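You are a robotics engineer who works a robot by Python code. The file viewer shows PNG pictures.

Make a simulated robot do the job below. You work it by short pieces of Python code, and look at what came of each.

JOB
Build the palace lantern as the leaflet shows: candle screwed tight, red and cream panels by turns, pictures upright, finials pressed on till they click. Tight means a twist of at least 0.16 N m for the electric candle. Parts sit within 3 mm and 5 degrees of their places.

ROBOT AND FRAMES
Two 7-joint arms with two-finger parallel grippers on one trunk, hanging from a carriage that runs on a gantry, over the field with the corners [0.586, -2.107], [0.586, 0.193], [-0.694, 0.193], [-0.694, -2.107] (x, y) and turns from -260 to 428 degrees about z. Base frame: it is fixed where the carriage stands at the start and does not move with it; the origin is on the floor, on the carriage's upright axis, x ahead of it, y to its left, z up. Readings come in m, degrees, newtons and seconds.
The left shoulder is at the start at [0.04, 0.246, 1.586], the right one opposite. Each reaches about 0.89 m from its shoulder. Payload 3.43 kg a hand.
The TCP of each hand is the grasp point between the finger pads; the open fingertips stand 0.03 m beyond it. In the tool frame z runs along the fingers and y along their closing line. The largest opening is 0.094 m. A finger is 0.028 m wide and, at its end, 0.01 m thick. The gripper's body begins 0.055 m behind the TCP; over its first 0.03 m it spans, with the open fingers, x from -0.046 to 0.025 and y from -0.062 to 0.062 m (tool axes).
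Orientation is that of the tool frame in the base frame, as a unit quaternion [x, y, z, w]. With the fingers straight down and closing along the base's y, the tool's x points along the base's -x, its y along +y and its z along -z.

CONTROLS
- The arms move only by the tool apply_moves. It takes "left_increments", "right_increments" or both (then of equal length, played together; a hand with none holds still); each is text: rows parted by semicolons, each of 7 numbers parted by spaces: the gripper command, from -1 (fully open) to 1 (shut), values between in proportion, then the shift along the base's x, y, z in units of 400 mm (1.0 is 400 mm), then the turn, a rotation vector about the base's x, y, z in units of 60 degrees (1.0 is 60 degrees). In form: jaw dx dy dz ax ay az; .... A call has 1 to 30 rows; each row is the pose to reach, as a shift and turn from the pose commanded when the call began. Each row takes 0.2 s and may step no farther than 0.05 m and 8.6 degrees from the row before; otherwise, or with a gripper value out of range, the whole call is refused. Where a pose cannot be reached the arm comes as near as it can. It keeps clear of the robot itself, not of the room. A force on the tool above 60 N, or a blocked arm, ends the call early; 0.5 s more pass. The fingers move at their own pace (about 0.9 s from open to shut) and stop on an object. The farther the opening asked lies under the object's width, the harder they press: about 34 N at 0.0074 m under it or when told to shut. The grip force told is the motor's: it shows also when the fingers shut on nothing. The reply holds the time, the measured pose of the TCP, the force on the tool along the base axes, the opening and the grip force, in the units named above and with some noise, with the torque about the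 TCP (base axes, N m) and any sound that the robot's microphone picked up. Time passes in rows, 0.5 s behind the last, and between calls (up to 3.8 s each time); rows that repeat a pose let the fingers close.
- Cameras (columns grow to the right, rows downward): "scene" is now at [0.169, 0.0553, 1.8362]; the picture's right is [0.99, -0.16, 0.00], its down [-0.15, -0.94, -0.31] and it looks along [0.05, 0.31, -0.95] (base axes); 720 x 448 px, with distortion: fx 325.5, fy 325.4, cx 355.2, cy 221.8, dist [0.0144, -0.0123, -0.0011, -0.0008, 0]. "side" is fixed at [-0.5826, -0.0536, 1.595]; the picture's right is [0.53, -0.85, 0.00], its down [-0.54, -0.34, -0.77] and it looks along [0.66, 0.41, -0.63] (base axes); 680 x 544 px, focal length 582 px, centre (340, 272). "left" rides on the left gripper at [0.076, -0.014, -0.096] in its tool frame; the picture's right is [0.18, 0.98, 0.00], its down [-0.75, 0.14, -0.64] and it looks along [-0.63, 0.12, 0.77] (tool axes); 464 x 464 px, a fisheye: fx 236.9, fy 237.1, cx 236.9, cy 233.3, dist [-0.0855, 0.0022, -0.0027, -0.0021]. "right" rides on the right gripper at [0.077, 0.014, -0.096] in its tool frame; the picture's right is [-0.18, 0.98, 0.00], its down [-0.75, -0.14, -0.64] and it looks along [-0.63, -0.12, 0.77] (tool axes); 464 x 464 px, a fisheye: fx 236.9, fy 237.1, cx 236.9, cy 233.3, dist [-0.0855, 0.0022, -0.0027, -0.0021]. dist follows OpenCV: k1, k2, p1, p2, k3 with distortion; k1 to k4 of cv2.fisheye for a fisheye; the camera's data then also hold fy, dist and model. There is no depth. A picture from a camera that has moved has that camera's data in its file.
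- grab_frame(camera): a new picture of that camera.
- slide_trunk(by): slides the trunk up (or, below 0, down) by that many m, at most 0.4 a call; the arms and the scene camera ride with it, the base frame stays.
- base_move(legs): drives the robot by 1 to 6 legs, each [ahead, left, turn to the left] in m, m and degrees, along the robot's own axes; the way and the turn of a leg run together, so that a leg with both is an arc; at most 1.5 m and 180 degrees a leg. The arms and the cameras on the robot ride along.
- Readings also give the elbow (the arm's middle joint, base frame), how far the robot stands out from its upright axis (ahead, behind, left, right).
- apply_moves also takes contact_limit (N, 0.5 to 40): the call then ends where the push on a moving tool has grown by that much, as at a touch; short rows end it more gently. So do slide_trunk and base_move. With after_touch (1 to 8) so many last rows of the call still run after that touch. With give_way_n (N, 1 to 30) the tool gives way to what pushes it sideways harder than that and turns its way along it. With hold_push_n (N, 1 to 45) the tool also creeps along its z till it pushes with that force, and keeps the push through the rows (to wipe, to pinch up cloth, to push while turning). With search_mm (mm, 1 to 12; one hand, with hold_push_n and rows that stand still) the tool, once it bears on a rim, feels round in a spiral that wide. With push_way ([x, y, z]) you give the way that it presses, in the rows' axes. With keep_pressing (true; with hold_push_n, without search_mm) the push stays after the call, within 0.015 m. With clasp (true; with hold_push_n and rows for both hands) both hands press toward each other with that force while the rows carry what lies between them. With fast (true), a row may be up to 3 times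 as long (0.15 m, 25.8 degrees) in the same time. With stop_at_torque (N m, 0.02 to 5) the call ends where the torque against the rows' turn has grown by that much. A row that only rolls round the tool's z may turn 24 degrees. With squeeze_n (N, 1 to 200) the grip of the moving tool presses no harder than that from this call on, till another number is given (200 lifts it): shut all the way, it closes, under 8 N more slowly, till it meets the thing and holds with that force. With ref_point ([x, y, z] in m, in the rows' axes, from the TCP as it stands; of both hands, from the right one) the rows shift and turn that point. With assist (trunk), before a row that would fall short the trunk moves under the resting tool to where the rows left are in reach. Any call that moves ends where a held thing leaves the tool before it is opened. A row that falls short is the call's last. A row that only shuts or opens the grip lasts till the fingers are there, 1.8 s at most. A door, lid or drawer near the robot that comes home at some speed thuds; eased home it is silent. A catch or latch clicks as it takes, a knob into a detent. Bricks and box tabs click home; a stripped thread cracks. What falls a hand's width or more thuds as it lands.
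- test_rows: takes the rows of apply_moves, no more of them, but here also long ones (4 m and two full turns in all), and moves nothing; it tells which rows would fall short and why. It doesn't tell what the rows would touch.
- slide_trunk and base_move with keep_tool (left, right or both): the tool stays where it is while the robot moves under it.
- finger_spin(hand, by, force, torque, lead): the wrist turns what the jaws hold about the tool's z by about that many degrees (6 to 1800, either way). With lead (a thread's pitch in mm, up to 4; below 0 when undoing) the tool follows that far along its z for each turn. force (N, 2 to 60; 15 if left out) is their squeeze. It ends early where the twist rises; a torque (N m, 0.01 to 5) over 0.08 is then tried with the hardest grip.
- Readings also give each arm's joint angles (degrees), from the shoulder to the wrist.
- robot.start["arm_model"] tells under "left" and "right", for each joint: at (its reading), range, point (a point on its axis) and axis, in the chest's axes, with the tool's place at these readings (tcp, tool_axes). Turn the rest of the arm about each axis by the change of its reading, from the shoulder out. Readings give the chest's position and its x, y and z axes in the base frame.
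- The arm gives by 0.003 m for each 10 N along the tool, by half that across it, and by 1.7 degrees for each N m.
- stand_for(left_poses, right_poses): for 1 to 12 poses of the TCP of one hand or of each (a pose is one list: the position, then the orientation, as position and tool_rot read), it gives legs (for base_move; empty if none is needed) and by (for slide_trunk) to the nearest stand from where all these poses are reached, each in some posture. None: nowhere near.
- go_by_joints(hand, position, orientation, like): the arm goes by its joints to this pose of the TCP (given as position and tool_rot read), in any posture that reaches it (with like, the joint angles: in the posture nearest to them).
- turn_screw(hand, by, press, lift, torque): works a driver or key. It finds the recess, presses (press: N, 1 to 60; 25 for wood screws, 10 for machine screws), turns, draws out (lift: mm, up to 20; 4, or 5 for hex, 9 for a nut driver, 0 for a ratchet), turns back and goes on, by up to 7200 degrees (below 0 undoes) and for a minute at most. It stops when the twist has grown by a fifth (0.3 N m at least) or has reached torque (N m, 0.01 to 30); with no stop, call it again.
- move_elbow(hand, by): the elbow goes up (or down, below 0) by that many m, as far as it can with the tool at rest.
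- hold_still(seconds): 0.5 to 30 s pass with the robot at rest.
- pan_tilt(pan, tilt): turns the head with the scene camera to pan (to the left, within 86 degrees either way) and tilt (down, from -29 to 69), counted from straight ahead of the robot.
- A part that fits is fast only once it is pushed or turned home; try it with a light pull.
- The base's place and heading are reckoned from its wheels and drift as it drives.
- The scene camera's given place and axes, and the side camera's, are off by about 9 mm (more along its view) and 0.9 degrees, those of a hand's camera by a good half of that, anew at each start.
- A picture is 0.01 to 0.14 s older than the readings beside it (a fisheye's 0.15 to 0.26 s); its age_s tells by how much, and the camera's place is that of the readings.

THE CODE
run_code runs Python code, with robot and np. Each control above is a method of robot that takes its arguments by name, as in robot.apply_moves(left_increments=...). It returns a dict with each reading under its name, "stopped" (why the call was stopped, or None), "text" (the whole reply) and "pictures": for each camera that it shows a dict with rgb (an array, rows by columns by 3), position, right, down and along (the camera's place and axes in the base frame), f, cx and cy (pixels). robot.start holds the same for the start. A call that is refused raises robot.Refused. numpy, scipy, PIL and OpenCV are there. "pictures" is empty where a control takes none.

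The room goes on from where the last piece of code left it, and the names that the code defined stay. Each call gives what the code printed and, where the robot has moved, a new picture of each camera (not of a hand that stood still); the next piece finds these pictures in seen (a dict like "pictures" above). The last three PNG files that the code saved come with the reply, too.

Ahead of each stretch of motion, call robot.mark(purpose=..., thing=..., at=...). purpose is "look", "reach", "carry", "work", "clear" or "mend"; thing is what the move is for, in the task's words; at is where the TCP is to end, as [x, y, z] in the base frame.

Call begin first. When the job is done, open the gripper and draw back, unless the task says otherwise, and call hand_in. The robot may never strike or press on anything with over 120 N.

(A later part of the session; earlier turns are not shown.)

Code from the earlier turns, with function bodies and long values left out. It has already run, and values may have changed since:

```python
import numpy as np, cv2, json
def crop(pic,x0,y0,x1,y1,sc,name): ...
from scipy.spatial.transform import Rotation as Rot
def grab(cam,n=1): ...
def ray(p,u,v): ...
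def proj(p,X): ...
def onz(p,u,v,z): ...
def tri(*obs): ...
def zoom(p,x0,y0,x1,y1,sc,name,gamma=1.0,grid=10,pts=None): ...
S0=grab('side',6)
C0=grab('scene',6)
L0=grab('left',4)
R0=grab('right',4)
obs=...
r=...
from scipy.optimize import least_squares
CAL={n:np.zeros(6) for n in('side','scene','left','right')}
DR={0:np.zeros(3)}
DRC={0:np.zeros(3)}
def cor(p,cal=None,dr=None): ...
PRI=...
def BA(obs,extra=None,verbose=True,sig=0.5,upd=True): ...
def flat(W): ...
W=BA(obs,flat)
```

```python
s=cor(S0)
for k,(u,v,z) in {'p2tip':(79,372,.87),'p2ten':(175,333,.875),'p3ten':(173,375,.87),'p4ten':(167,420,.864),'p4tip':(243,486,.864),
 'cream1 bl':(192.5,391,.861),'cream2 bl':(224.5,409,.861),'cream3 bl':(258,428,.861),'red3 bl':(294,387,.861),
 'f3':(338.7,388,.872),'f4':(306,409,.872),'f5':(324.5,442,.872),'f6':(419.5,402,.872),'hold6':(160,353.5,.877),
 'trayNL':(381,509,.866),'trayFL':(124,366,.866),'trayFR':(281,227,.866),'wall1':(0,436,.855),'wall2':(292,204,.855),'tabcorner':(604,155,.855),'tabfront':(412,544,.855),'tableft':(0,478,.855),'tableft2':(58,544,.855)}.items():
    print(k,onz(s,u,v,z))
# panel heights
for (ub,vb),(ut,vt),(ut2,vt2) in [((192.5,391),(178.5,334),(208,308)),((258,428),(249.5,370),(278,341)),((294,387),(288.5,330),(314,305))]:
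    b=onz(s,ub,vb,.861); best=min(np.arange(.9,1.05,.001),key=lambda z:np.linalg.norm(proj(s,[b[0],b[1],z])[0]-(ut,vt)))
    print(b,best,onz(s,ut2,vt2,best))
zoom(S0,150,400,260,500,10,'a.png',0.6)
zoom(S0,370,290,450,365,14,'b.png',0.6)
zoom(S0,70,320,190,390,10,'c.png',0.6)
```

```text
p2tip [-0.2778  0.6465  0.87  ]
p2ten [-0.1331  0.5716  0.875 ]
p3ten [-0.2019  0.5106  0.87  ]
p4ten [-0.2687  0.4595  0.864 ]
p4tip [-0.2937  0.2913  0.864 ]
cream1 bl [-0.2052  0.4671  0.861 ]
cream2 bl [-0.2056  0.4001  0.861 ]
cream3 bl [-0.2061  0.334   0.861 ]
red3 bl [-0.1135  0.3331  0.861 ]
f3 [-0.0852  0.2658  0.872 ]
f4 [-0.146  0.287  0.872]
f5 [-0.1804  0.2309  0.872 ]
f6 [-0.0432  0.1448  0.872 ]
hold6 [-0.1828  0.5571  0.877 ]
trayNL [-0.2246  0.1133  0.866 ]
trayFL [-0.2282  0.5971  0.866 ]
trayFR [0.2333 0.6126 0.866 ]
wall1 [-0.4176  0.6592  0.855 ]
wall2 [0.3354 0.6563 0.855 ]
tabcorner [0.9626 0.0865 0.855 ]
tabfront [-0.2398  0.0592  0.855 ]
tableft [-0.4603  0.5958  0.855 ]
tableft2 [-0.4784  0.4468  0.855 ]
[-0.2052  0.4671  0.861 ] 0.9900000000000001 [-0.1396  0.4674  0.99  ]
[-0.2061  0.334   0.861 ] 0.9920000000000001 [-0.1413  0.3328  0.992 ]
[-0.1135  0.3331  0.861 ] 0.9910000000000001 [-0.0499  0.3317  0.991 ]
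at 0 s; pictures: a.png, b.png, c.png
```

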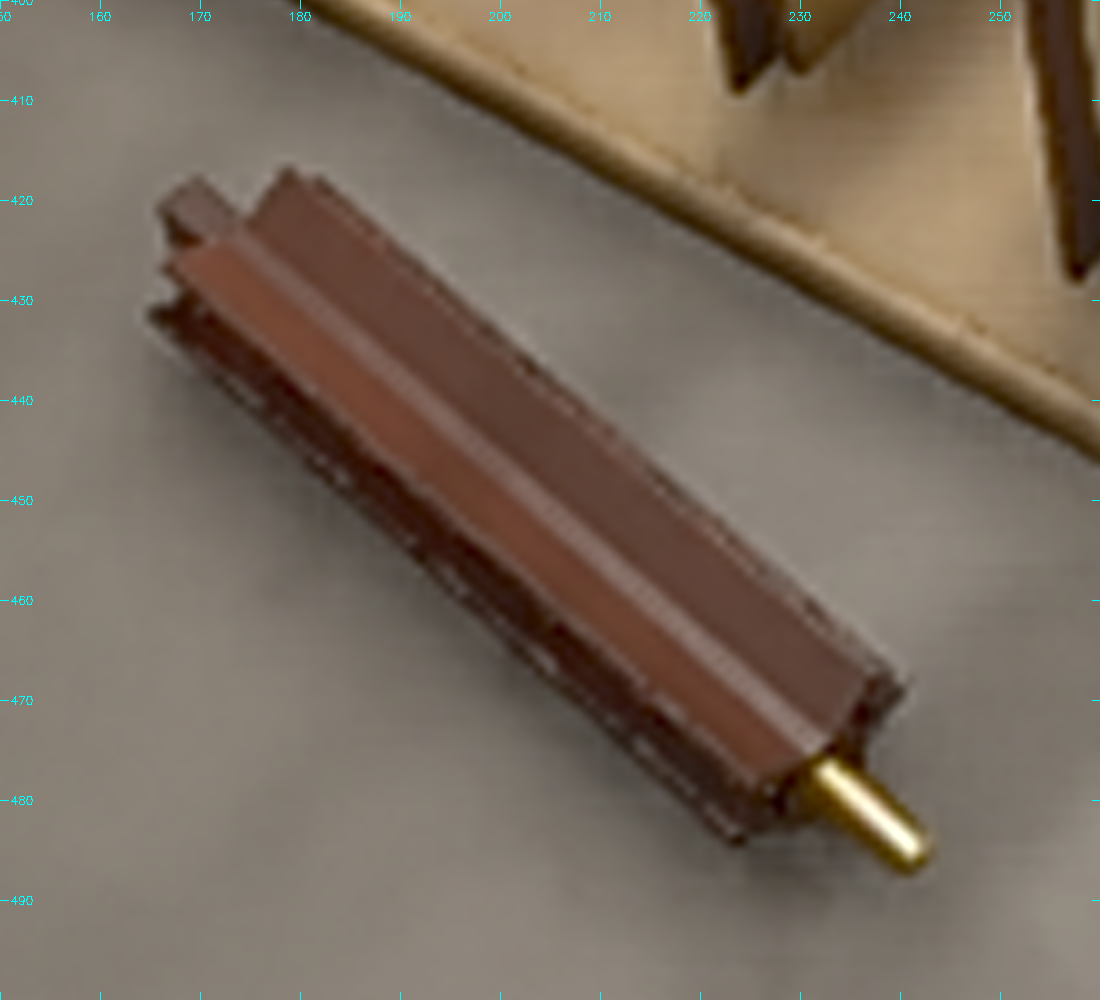

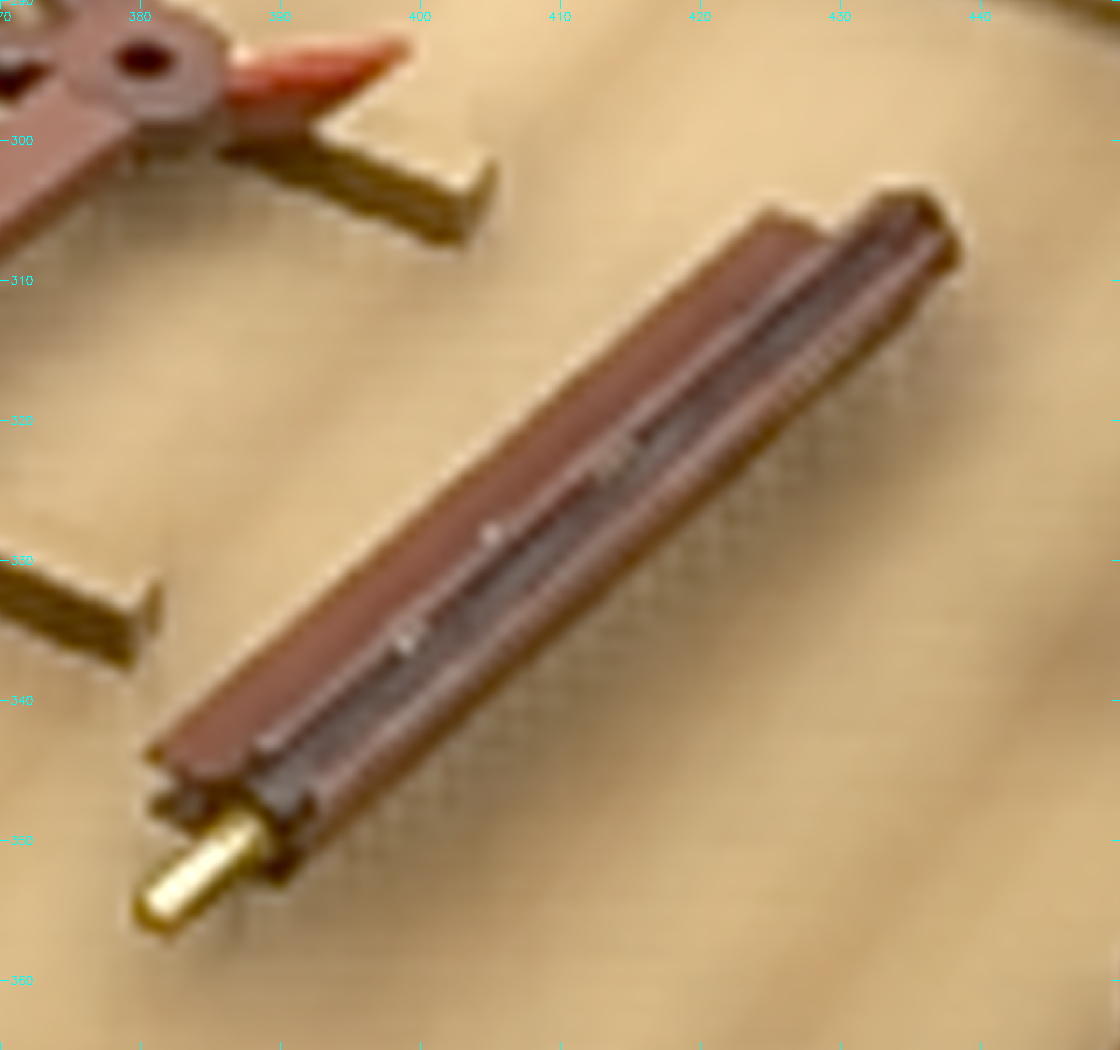

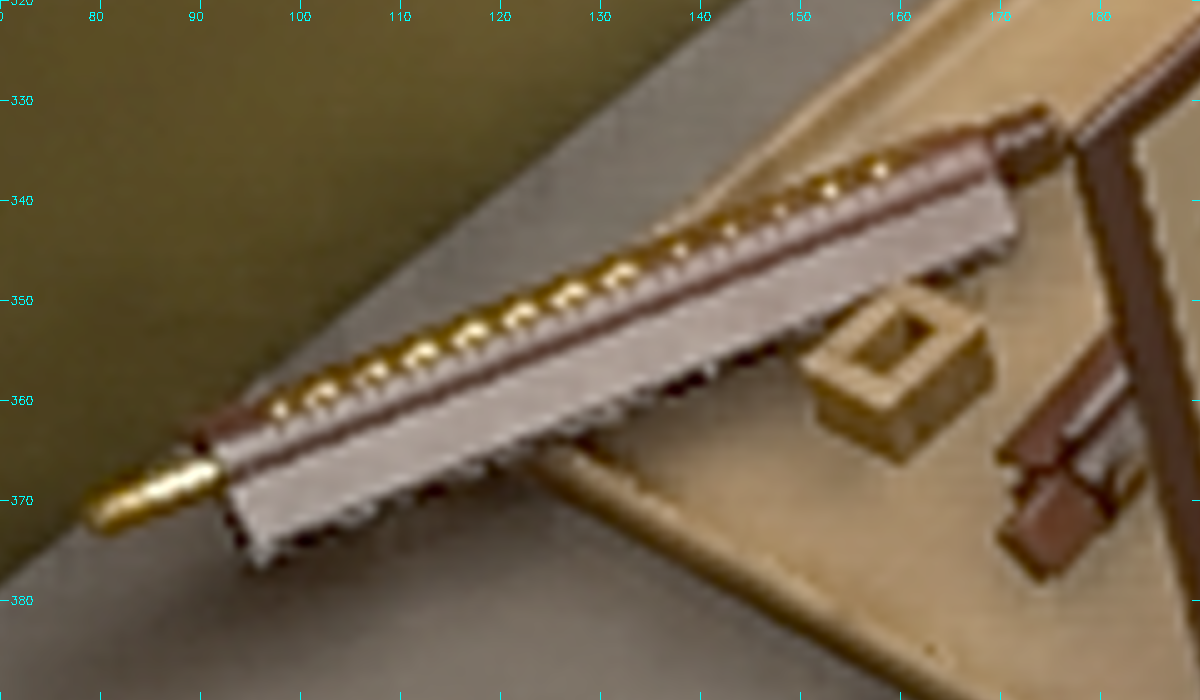

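```python
AM=robot.start['arm_model']
def rotm(a,t):
    a=np.asarray(a,float); a=a/np.linalg.norm(a); K=np.array([[0,-a[2],a[1]],[a[2],0,-a[0]],[-a[1],a[0],0]])
    return np.eye(3)+np.sin(t)*K+(1-np.cos(t))*K@K
def Rz(d): return rotm([0,0,1],np.radians(d))
def fk(hand,q,chest=None,Rc=None):
    m=AM[hand]; R=np.eye(3); t=np.zeros(3); pts=[]; axs=[]
    for i in range(7):
        p=np.array(m['point'][i]); a=np.array(m['axis'][i])
        pts.append(R@p+t); axs.append(R@a)
        Ri=rotm(a,np.radians(q[i]-m['at'][i])); t=t+R@(p-Ri@p); R=R@Ri
    tcp=R@np.array(m['tcp'])+t; Rt=R@np.array(m['tool_axes']).T
    pts=np.array(pts); axs=np.array(axs)
    if chest is not None: return Rc@tcp+chest,Rc@Rt,pts@Rc.T+chest,axs@Rc.T
    return tcp,Rt,pts,axs
def ik(hand,pos,R,chest,Rc,q0,iters=120,qpref=None):
    rg=np.array(AM[hand]['range']); lo=rg[:,0]+2; hi=rg[:,1]-2; q=np.clip(np.array(q0,float),lo,hi)
    mid=(lo+hi)/2
    for it in range(iters):
        p,Rt,pts,ax=fk(hand,q,chest,Rc)
        e=np.r_[pos-p,0.25*Rot.from_matrix(R@Rt.T).as_rotvec()]
        if np.linalg.norm(e)<3e-4 and it>8: break
        J=np.r_[np.cross(ax,p-pts).T,0.25*ax.T]
        w=np.ones(7)
        for k in range(3):
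            Jw=J*w; Ji=Jw.T@np.linalg.inv(Jw@Jw.T+2e-4*np.eye(6)); dq=w*(Ji@e)
            if it<iters*0.6:
                g=-0.15*((q-mid)/((hi-lo)/2))**5
                dq=dq+w*((np.eye(7)-Ji@Jw)@g)
            bad=((q<=lo+1e-6)&(dq<0))|((q>=hi-1e-6)&(dq>0))
            if not bad.any(): break
            w[bad]=0
        dq=np.degrees(dq); dq*=min(1,15/np.abs(dq).max()) if np.abs(dq).max()>0 else 1
        q=np.clip(q+dq,lo,hi)
    p,Rt,pts,ax=fk(hand,q,chest,Rc)
    err=np.linalg.norm(np.r_[pos-p,0.25*Rot.from_matrix(R@Rt.T).as_rotvec()])
    return q,err,pts
def toolR(z,x):
    z=np.array(z,float); z/=np.linalg.norm(z); x=np.array(x,float); x=x-z*(x@z); x/=np.linalg.norm(x)
    return np.stack([x,np.cross(z,x),z],1)
def down(az):  # fingers down, camera side toward azimuth az
    return toolR([0,0,-1],[np.cos(np.radians(az)),np.sin(np.radians(az)),0])
def hv(az): return np.array([np.cos(np.radians(az)),np.sin(np.radians(az)),0])
UP=np.array([0,0,1.])
qL=robot.start['left_joint angles']; qR=robot.start['right_joint angles']
def pickR(az_ten,elev): # post's tenon points toward az_ten; tool comes from pin end
    e=np.radians(elev); return toolR(hv(az_ten)*np.cos(e)-UP*np.sin(e),hv(az_ten)*np.sin(e)+UP*np.cos(e))
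def placeR(az_up,elev):  # az_up: where the post's former top side faces
    e=np.radians(elev); return toolR(-UP*np.cos(e)-hv(az_up)*np.sin(e),hv(az_up)*np.cos(e)-UP*np.sin(e))
tests={'candle':([.136,.132,.95],down(-90)),'screw':([.428,.27,.97],down(-90)),
'cream1':([-.172,.467,1.0],down(180)),'cream1b':([-.172,.467,1.0],down(0)),'p5':([.05,.236,.89],pickR(-10,45)),'p4':([-.288,.33,.885],pickR(81,45)),
'p1':([.1,.63,.89],pickR(178,60)),'p2':([-.2,.6,.9],pickR(-27,90)),'p3':([-.09,.51,.9],pickR(180,60))}
for az in (-180,-150,-120,-90,-60,-30,0):
    tests['pl45_%d'%az]=(np.array([.43,.3,1.0]),placeR(az,45))
for az in (-150,-90,-30): tests['pl90_%d'%az]=(np.array([.428,.27,1.0])+hv(az)*.1,placeR(az,90))
import time
for st in [(0.3,-0.05,90,1.40),(0.3,-0.15,90,1.40),(0.3,-0.1,70,1.40)]:
    ch=np.array([st[0],st[1],st[3]]); Rc=Rz(st[2]); print(st)
    for k,(p,R) in tests.items():
        best=None
        for q0 in (qL,[20,30,-30,70,0,-60,0],[20,60,-60,70,0,-60,100],[20,30,30,70,0,-60,-100]):
            q,e,pts=ik('left',np.array(p),R,ch,Rc,q0,60)
            if best is None or e<best[1]-1e-3: best=(q,e,pts)
            if e<1e-3: break
        print('  ',k,np.round(best[0]),round(best[1],3),best[2][3].round(2))
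```

```text
(0.3, -0.05, 90, 1.4)
   candle [-35.  23. -28. 138.   8. -98.  28.] 0.0 [-0.07 -0.17  1.12]
   screw [   9.  -11.  -54.   94.    5. -108.   50.] 0.0 [0.14 0.06 1.08]
   cream1 [  25.    9.   28.   82.  -13. -108. -107.] 0.0 [-0.01  0.15  1.11]
   cream1b [  23.   16.   11.   80.   33. -109.   42.] 0.0 [-0.05  0.15  1.11]
   p5 [ -6.  42. -10.  93. -82.  -3. 170.] 0.011 [-0.17 -0.01  1.14]
   p4 [ 47.   7. 102.  75.  63. -84.   9.] 0.0 [-0.02  0.23  1.17]
   p1 [ 53.  -5. -39.  20.   0. -79. -67.] 0.033 [0.1  0.27 1.22]
   p2 [ 53.  19.  13.  19.  -0. -72.  41.] 0.026 [-0.06  0.26  1.23]
   p3 [ 28.  22. -23.  65. -23. -91. -57.] 0.0 [-0.06  0.17  1.13]
   pl45_-180 [ 15.   3. -36.  98. -75. -43.  31.] 0.0 [0.06 0.1  1.08]
   pl45_-150 [-17. -12. -31. 112. -17. -65. -20.] 0.0 [ 0.14 -0.08  1.08]
   pl45_-120 [ 37.  13. -96. 110.  28. -74.  44.] 0.0 [0.01 0.19 1.13]
   pl45_-90 [ 44.   2. -97. 101.  -7. -99. 104.] 0.0 [0.07 0.22 1.15]
   pl45_-60 [  39.   -8.  -93.   87.   -0. -113.  115.] 0.013 [0.13 0.2  1.14]
   pl45_-30 [  36.  -19.  -85.   63.    7. -113.  126.] 0.062 [0.19 0.17 1.15]
   pl45_0 [  32.  -21.  -72.   56.   10. -113.  143.] 0.097 [0.2  0.16 1.15]
   pl90_-150 [-28.  19. -29. 112. -26.  11.  -4.] 0.0 [-0.04 -0.14  1.1 ]
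   pl90_-90 [-39. -16. -57.  84.  48.  42. -15.] 0.0 [ 0.17 -0.2   1.14]
   pl90_-30 [  39.  -21. -107.   61.   -7. -113.  140.] 0.207 [0.2  0.17 1.16]
(0.3, -0.15, 90, 1.4)
   candle [ -20.   12.  -23.  128.   11. -105.   14.] 0.0 [-0.   -0.19  1.08]
   screw [  19.  -17.  -44.   78.    8. -103.   39.] 0.0 [0.17 0.02 1.11]
   cream1 [ 42.  15.  19.  52. -15. -97. -99.] 0.0 [-0.05  0.13  1.18]
   cream1b [ 45.  14.   9.  48.  33. -96.  41.] 0.0 [-0.03  0.14  1.19]
   p5 [ 18.  41. -27.  74. -82.   2. 170.] 0.006 [-0.16 -0.    1.16]
   p4 [ 58.  10. 109.  63.  50. -67.  19.] 0.0 [-0.03  0.16  1.22]
   p1 [ 61.  -8. -38.   7.   0. -69. -70.] 0.106 [0.12 0.19 1.26]
   p2 [ 55.  18.  11.  19.  -0. -71.  44.] 0.104 [-0.06  0.17  1.24]
   p3 [ 57.   7. -31.  10.   0. -68. -79.] 0.003 [0.03 0.19 1.24]
   pl45_-180 [ 26.  -5. -25.  77. -78. -43.  19.] 0.0 [0.1  0.06 1.11]
   pl45_-150 [ -1. -18. -20.  97. -32. -65. -12.] 0.0 [ 0.17 -0.09  1.08]
   pl45_-120 [ 21.   7. -66.  99.  13. -65.  28.] 0.0 [0.04 0.03 1.09]
   pl45_-90 [ 45.   3. -90.  91.   6. -88.  84.] 0.0 [0.07 0.13 1.16]
   pl45_-60 [  43.  -10.  -85.   75.   -1. -105.  108.] 0.0 [0.14 0.12 1.16]
   pl45_-30 [  43.  -21.  -79.   54.    8. -113.  118.] 0.012 [0.2  0.1  1.18]
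   pl45_0 [  40.  -21.  -64.   51.    0. -113.  143.] 0.07 [0.2  0.1  1.17]
   pl90_-150 [-15.  13. -24. 103. -34.   8.   1.] 0.0 [-0.01 -0.17  1.07]
   pl90_-90 [-24. -17. -57.  80.  53.  29. -10.] 0.0 [ 0.18 -0.22  1.1 ]
   pl90_-30 [  47.  -21. -111.   58.    7. -113.  123.] 0.173 [0.2  0.11 1.18]
(0.3, -0.1, 70, 1.4)
   candle [-48.  15. -12. 142.  19. -92.  21.] 0.0 [-0.07 -0.16  1.16]
   screw [   8.   -1.  -39.  102.   13. -110.   47.] 0.0 [0.13 0.08 1.07]
   cream1 [  16.   17.   49.   86.   -6. -109. -116.] 0.0 [0.01 0.16 1.1 ]
   cream1b [  12.   23.   36.   84.   30. -110.   40.] 0.0 [-0.03  0.16  1.11]
   p5 [-30.  38.  20.  97. -82.  -1. 170.] 0.001 [-0.16 -0.    1.16]
   p4 [ -58.   46.   30.   80.  -16.   12. -127.] 0.0 [-0.22 -0.06  1.26]
   p1 [ 56.  11. -27.  10.   0. -74. -68.] 0.002 [0.14 0.31 1.23]
   p2 [ 43.  36.  31.  19.  -1. -73.  38.] 0.014 [-0.05  0.28  1.23]
   p3 [ 10.  30.   3.  73. -15. -92. -66.] 0.0 [-0.05  0.16  1.12]
   pl45_-180 [  9.  14. -19. 107. -74. -40.  36.] 0.0 [0.04 0.12 1.08]
   pl45_-150 [-17. -13. -12. 118. -23. -64. -13.] 0.0 [ 0.13 -0.07  1.08]
   pl45_-120 [ 36.  28. -92. 115.  46. -77.  38.] 0.0 [0.02 0.24 1.14]
   pl45_-90 [  43.   19.  -89.  108.   -2. -103.  105.] 0.0 [0.08 0.26 1.16]
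   pl45_-60 [  40.   12.  -85.   96.   10. -113.  112.] 0.031 [0.12 0.24 1.14]
   pl45_-30 [  33.    4.  -69.   81.    4. -113.  131.] 0.084 [0.16 0.2  1.12]
   pl45_0 [  43.  -21.  -46.   30.   -6. -113.  156.] 0.095 [0.29 0.19 1.19]
   pl90_-150 [-40.  -4.   3. 114. -45.  10. -12.] 0.0 [ 0.04 -0.17  1.12]
   pl90_-90 [-28. -18. -54.  83.  71.  34.  -2.] 0.0 [ 0.16 -0.14  1.11]
   pl90_-30 [  41.  -21.  -99.   39.    3. -113.  134.] 0.175 [0.29 0.16 1.17]
at 0 s; pictures: none, as the robot has not moved
```

```python
def brief(r):
    print('t',r.get('t'),'stopped:',r['stopped'])
    for h in('left','right'):
        if h+'_position' in r: print(' ',h,r[h+'_position'],r[h+'_tool_rot'],'F',r[h+'_contact_force'],'T',r[h+'_wrist_torque'],'gap',r[h+'_finger_gap'],'grip',r[h+'_gripper_force'],'q',r[h+'_joint angles'])
    known=('t:','left_','right_','trunk travel','stands out','chest axes','head pan')
    print('  '+' | '.join(l for l in r['text'].split('\n') if not l.startswith(known)))
def arc(dx,dy,dth,h0):
    th=np.radians(dth); k=1 if abs(th)<1e-6 else 2*np.sin(th/2)/th
    v=Rz(-h0-dth/2)@np.array([dx,dy,0])/k; return [float(v[0]),float(v[1]),float(dth)]
robot.mark(purpose='reach',thing='electric candle',at=[-0.011,0.139,1.117])
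r=robot.base_move(legs=[arc(0.30,-0.10,90,0)]); brief(r)
r=robot.pan_tilt(pan=25,tilt=66); brief(r); LAST=r
```

```text
t 4.2 stopped: None
  left [-0.0061, 0.1398, 1.1165] [-0.702, 0.712, 0.001, 0.001] F [0.2, 0.2, 0.0] T [-0.01, -0.02, -0.01] gap 0.094 grip 0.2 q [-31.9, -3.0, 9.3, 130.7, 15.0, -99.1, -24.3]
  right [0.2805, 0.2883, 1.1283] [-0.702, 0.712, 0.0, -0.001] F [0.2, -0.5, -0.5] T [-0.03, -0.02, 0.01] gap 0.094 grip 0.1 q [7.7, -5.8, -37.7, 94.9, 0.5, -104.5, 37.5]
  robot x, y, heading: [0.3005, -0.1035, 89.1] | chest position: [0.3007, -0.1038, 1.585] | cut short: leg 1
t 5.8 stopped: None
  left [-0.0059, 0.1395, 1.1164] [-0.702, 0.712, 0.001, 0.001] F [-0.1, 0.6, 0.6] T [-0.01, -0.01, -0.01] gap 0.094 grip 0.1 q [-31.9, -3.0, 9.3, 130.7, 15.0, -99.1, -24.3]
  right [0.2807, 0.288, 1.1282] [-0.702, 0.712, 0.0, -0.001] F [-0.6, -0.4, -0.5] T [0.01, 0.01, -0.03] gap 0.094 grip 0.1 q [7.6, -5.8, -37.7, 94.9, 0.5, -104.5, 37.5]
  robot x, y, heading: [0.3005, -0.1035, 89.1] | chest position: [0.3008, -0.1039, 1.585]
at 6 s; pictures: scene, right, left, side
```

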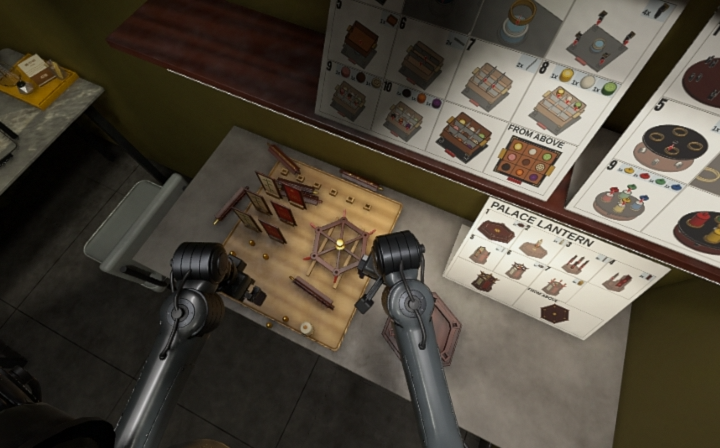

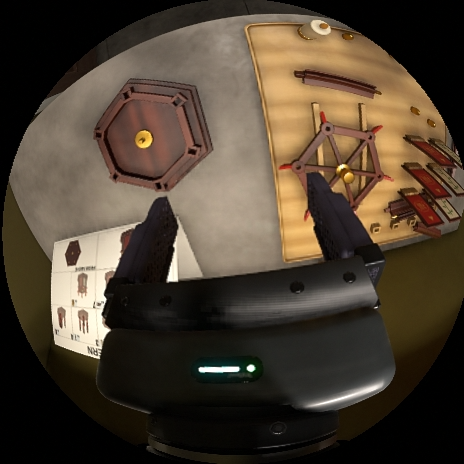

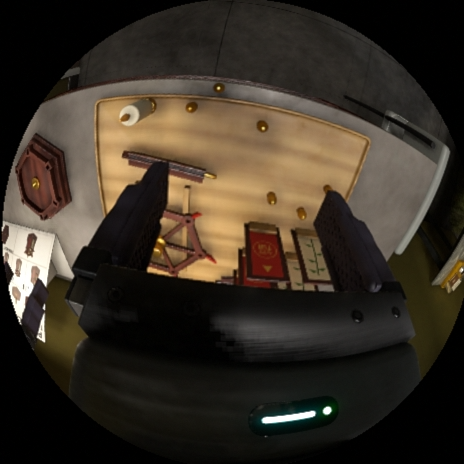

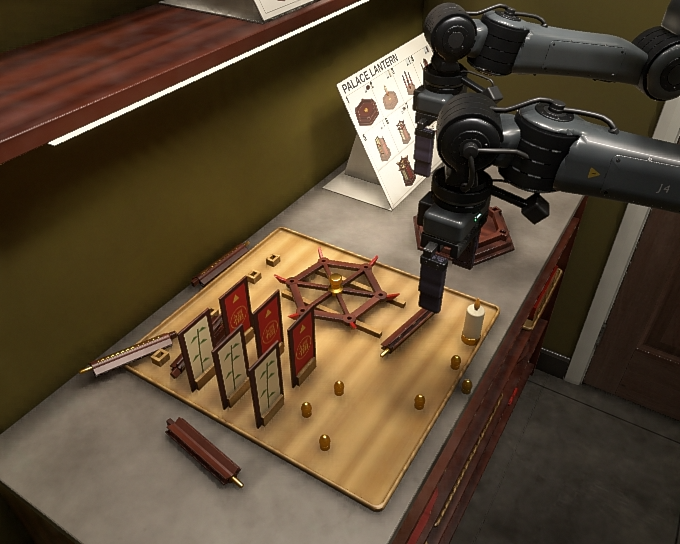

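```python
print(r['text'])
STAND=1; DR[1]=np.zeros(3); DRC[1]=np.array([0.3,-0.1,0])
def G(cam,n=4):
    p=grab(cam,n); p['cam']=cam; p['stand']=STAND; return p
S1,C1,L1,R1=G('side'),G('scene',6),G('left'),G('right')
def pp(p,keys=None,Wd=None):
    Wd=W if Wd is None else Wd
    return proj(cor(p),[Wd[k] for k in (keys or Wd)])
zoom(C1,200,130,400,350,6,'a.png',0.6,10,pp(C1))
zoom(R1,80,10,464,250,4,'b.png',0.7,10,pp(R1))
zoom(L1,10,70,350,300,4.5,'c.png',0.7,10,pp(L1))
```

```text
t: 5.8
left_position: [-0.0059, 0.1395, 1.1164]
left_tool_rot: [-0.702, 0.712, 0.001, 0.001]
left_contact_force: [-0.1, 0.6, 0.6]
left_wrist_torque: [-0.01, -0.01, -0.01]
left_finger_gap: 0.094
left_gripper_force: 0.1
left_joint angles: [-31.9, -3.0, 9.3, 130.7, 15.0, -99.1, -24.3]
left_elbow: [0.0681, -0.2145, 1.2817]
right_position: [0.2807, 0.288, 1.1282]
right_tool_rot: [-0.702, 0.712, 0.0, -0.001]
right_contact_force: [-0.6, -0.4, -0.5]
right_wrist_torque: [0.01, 0.01, -0.03]
right_finger_gap: 0.094
right_gripper_force: 0.1
right_joint angles: [7.6, -5.8, -37.7, 94.9, 0.5, -104.5, 37.5]
right_elbow: [0.4946, 0.0055, 1.2573]
trunk travel left (down, up): [-0.739, 0.042]
robot x, y, heading: [0.3005, -0.1035, 89.1]
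stands out: [0.445, 0.182, 0.373, 0.309]
chest position: [0.3008, -0.1039, 1.585]
chest axes: [[0.0147, 0.9999, 0.0], [-0.9999, 0.0147, 0.0], [0.0, 0.0, 1.0]]
head pan, tilt: [25.0, 66.1]
at 6 s; pictures: a.png, b.png, c.png
```

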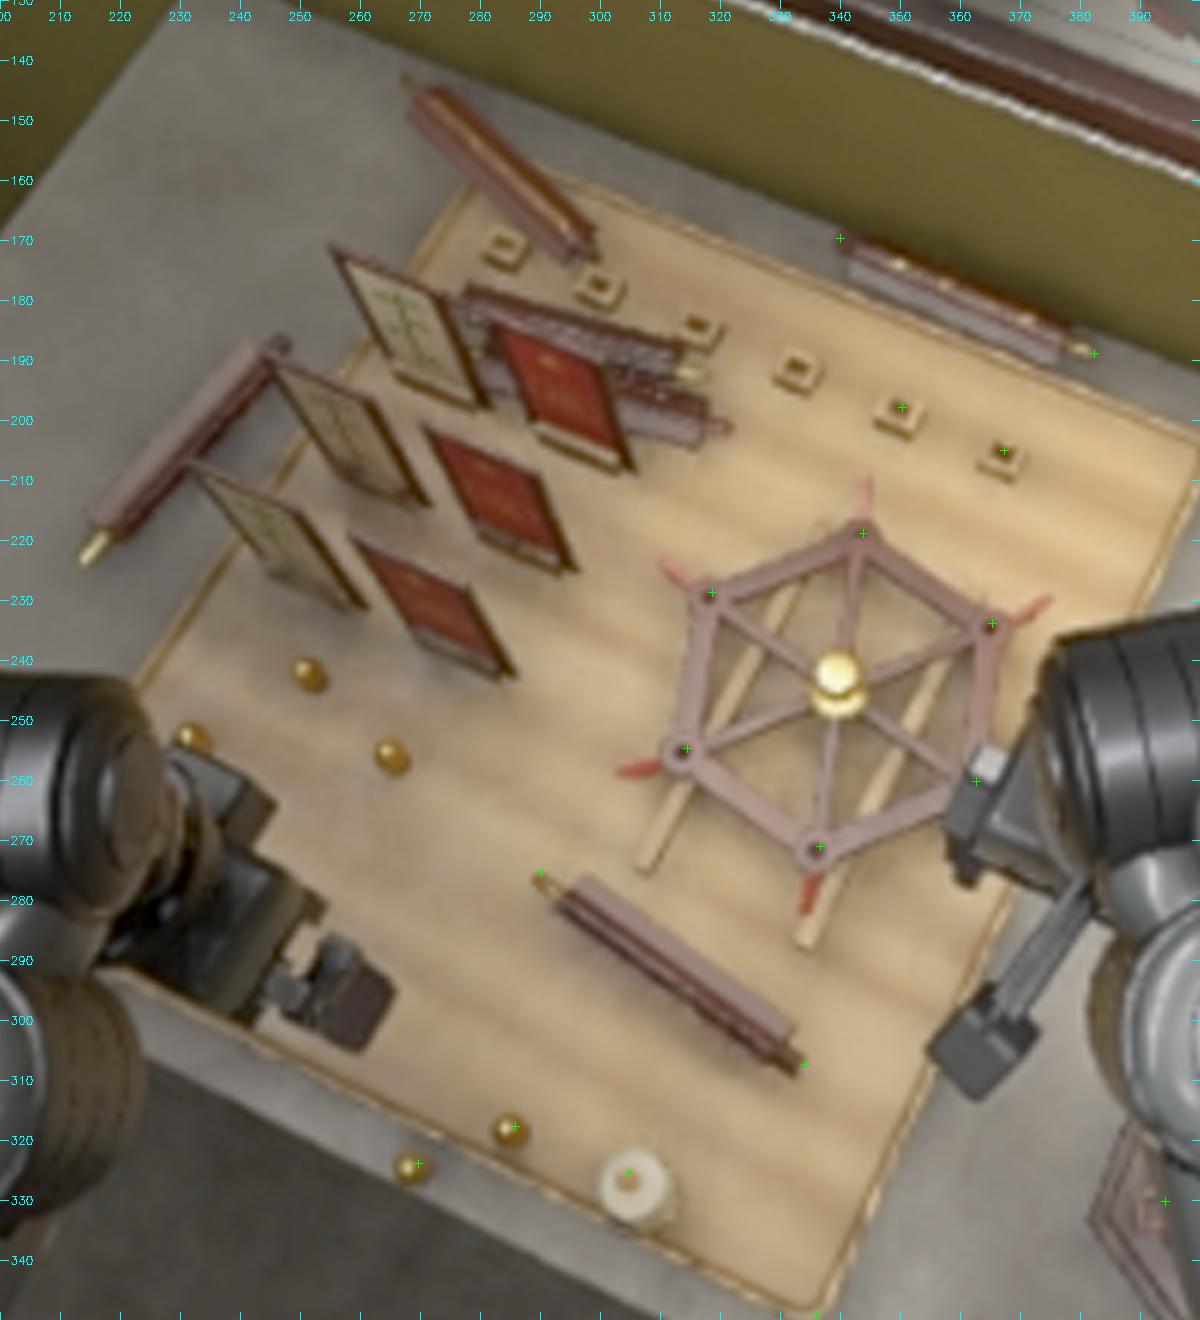

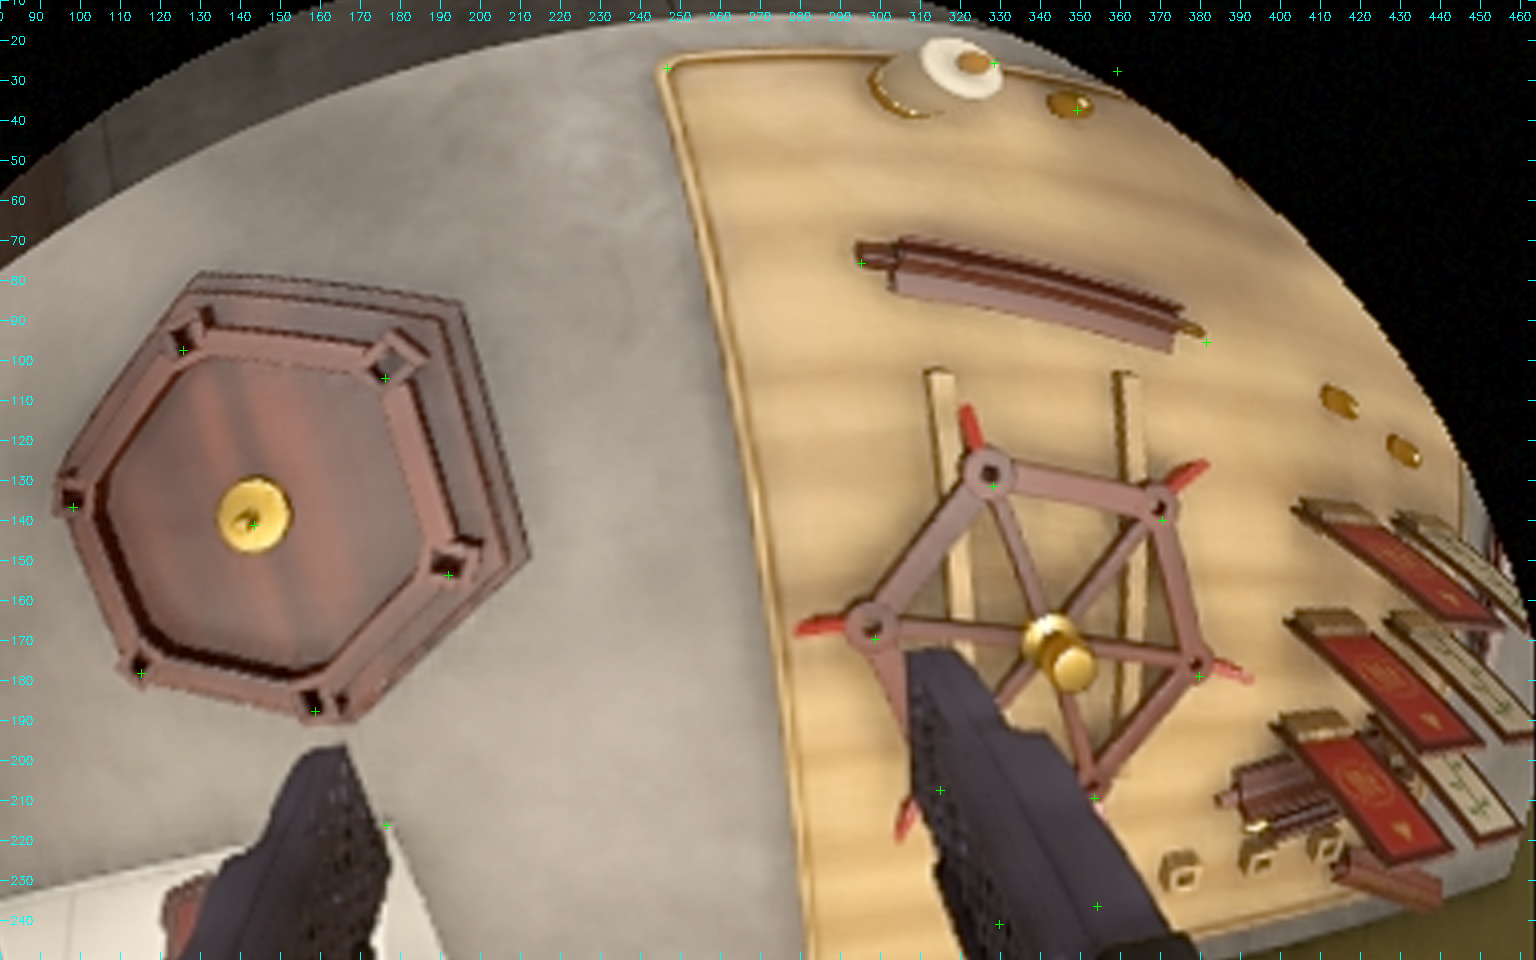

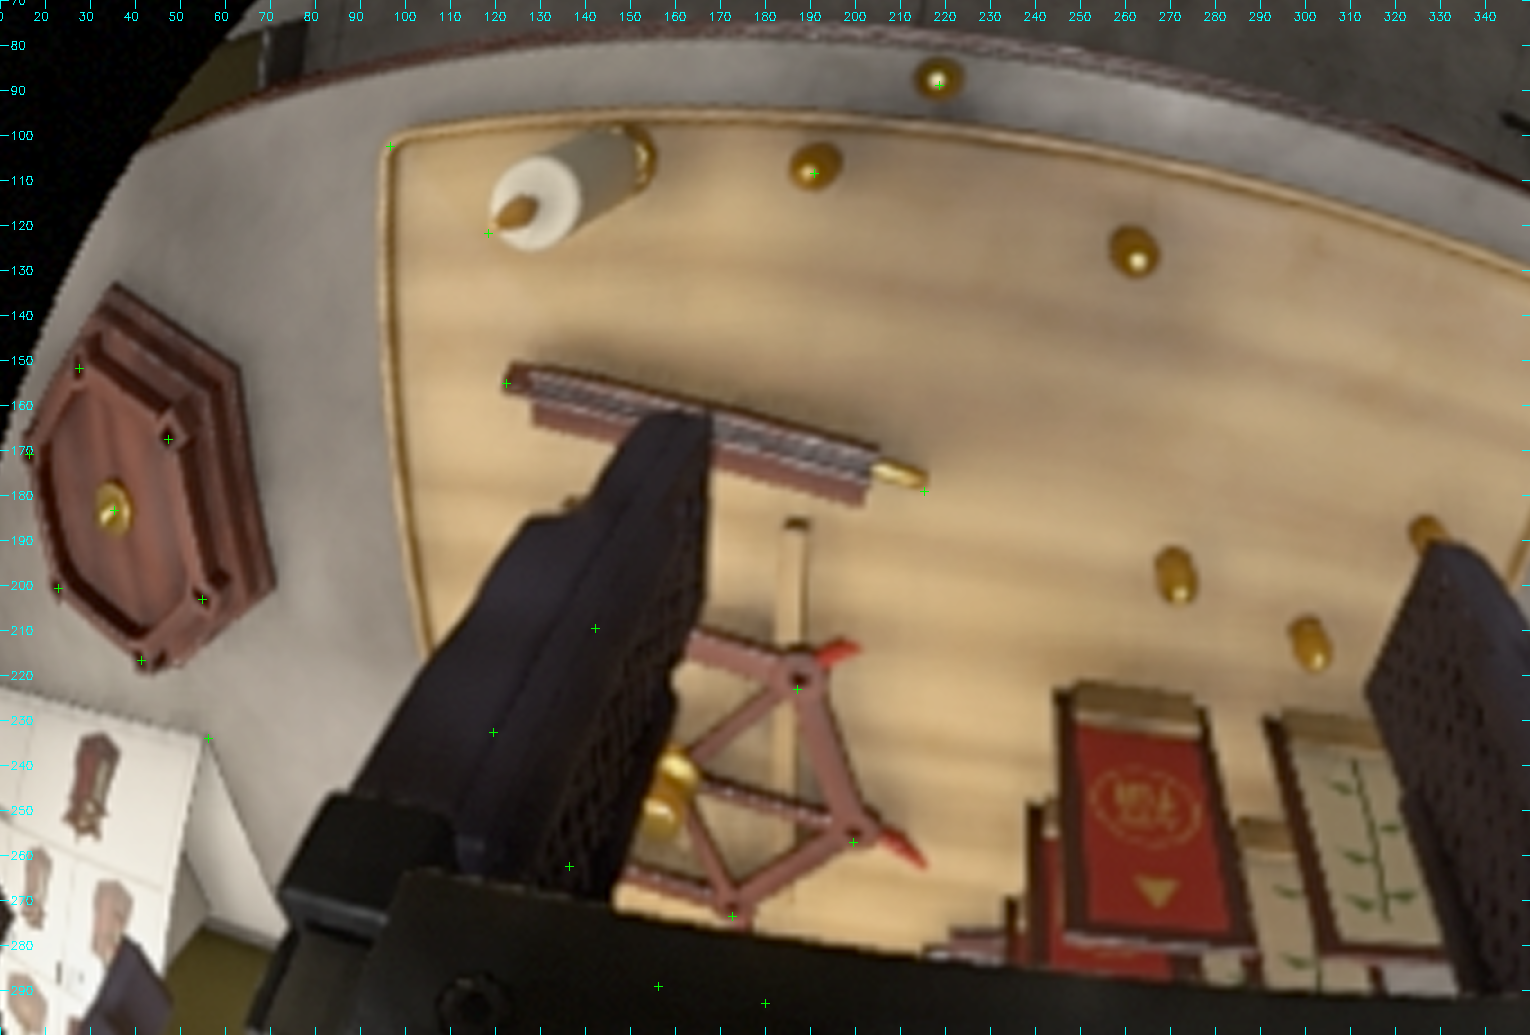

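```python
def add(p,d):
    for k,(u,v) in d.items(): obs.setdefault(k,[]).append((p,u,v))
add(C1,{'cr1':(335.8,271.6),'cr3':(313.6,255.3),'cr6':(318,229.3),'cr5':(343.3,219),'cr4':(365,234.3),'hold1':(367,205.5),'hold2':(349.8,198.3),'fin1':(285.2,318.3),'fin2':(268.7,324.7),
 'f3':(265.3,256.3),'f4':(251.6,242.5),'ctop':(305.8,327.5),'knob':(339.6,242),'post1tip':(382.3,188.8),'post5tip':(289.3,276)})
add(R1,{'A':(158.3,185.3),'B':(115,176.3),'C':(98,134.5),'D':(125.6,95),'E':(177,101),'F':(192,151),'ctr':(143.7,138.5),'cr1':(327.6,128.3),'cr2':(298.3,167),'cr3':(369.8,136.7),'cr6':(379.2,176),
 'fin1':(347.5,36),'f3':(414.7,110.3),'f4':(431,122.7),'ctop':(320.5,27),'knob':(347.7,177),'post5tip':(381,93)})
add(L1,{'cr3':(187.6,220.8),'cr6':(199.7,255),'fin1':(191.2,106.8),'fin2':(218.6,87.4),'f3':(271.3,197.8),'f4':(301.2,213),'f6':(262,125.8),'ctop':(129,115),'E':(47.6,166.3),'F':(55,202),'post5tip':(216,177.3)})
add(S0,{'f3':(338.7,387.8),'f4':(306,409.3),'f6':(419.6,401.8),'ctop':(475.7,310),'knob':(335.8,277.3),'f5':(324.5,442.5)})
add(C1,{'f5':(232.3,253.7)}); add(C0,{'ctop':(336.3,293.2)}); add(L0,{'ctop':(113.7,54.5),'knob':(320.3,56.7)})
for k in('flame','traycorner','post5ten'): obs.pop(k)
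W=BA(obs,flat)
zoom(C1,255,135,335,215,14,'a.png',0.6,5)
zoom(R1,375,180,445,245,16,'b.png',0.6,5)
zoom(C0,235,130,330,200,14,'c.png',0.6,5)
```

```text
side [-5.6741  4.713  -4.1708] [0.2381 0.1014 0.1004]
scene [ 0.2952  6.2592 -0.1433] [-1.05    0.3293 -0.9253]
left [-2.0246  0.0545  8.4707] [-0.4215 -0.2505 -0.0421]
right [  0.4674   1.757  -13.0815] [ 0.0059  0.1996 -0.0418]
drift 1 [0.9264 1.3883] 0.052281769898956644
A [0.4291 0.3556 0.8945] [0.2, 0.5, 0.4, 0.4, 0.1]
B [0.5049 0.314  0.8947] [0.3, 0.3, 0.3, 0.5, 0.3]
C [0.5062 0.2271 0.8948] [0.5, 0.3, 0.2, 0.2, 0.0]
D [0.432  0.1833 0.8947] [0.3, 0.1, 0.2, 0.2]
E [0.3563 0.2258 0.8945] [0.1, 0.0, 0.8, 0.3, 0.6, 0.4]
F [0.3547 0.3111 0.8946] [0.1, 0.5, 0.5, 0.6, 0.1, 0.2]
ctr [0.4297 0.2691 0.885 ] [0.0, 0.3, 0.6, 0.4, 0.2]
cr1 [0.1368 0.3108 0.8822] [0.3, 0.0, 0.4, 0.1, 0.4]
cr2 [0.1936 0.3748 0.8824] [0.1, 0.2, 0.3, 0.2]
cr3 [0.0529 0.3279 0.8823] [0.1, 0.0, 0.2, 0.1, 0.5, 0.1]
cr4 [0.1663 0.4562 0.8824] [0.1, 0.2, 0.2]
cr5 [0.0823 0.4735 0.8824] [0.1, 0.2, 0.4]
cr6 [0.0256 0.4093 0.8823] [0.0, 0.3, 0.1, 0.2, 0.2]
post5tip [0.0135 0.2421 0.8698] [0.4, 0.2, 0.1, 0.4, 0.4]
post1tip [0.1505 0.6335 0.8701] [0.2, 0.4, 0.4, 0.6]
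post1ten [-0.0122  0.6397  0.8691] [0.0, 0.0]
fin1 [0.0647 0.1297 0.8718] [0.3, 0.2, 0.2, 0.4, 0.3]
fin2 [0.0303 0.0957 0.8681] [0.2, 0.2, 0.4, 0.4]
hold1 [0.1297 0.5534 0.8768] [0.0, 0.2, 0.2]
hold2 [0.068  0.5536 0.8757] [0.3, 0.2, 0.3, 0.1]
card [0.0434 0.4612 1.3627] [0.1, 0.1]
leafBL [0.4358 0.4447 0.8547] [0.1, 0.1]
f3 [-0.0826  0.2648  0.8703] [0.2, 0.3, 0.0, 0.2]
f4 [-0.1445  0.2851  0.8704] [0.1, 0.4, 0.1, 0.3]
ctop [0.1374 0.1318 0.9293] [0.5, 0.2, 0.5, 0.2, 0.3, 0.2]
knob [0.1105 0.3924 0.9061] [0.2, 0.4, 0.4, 0.5]
f6 [-0.0403  0.1447  0.8705] [0.3, 0.3]
f5 [-0.1791  0.2293  0.8703] [0.1, 0.2]
at 6 s; pictures: a.png, b.png, c.png
```

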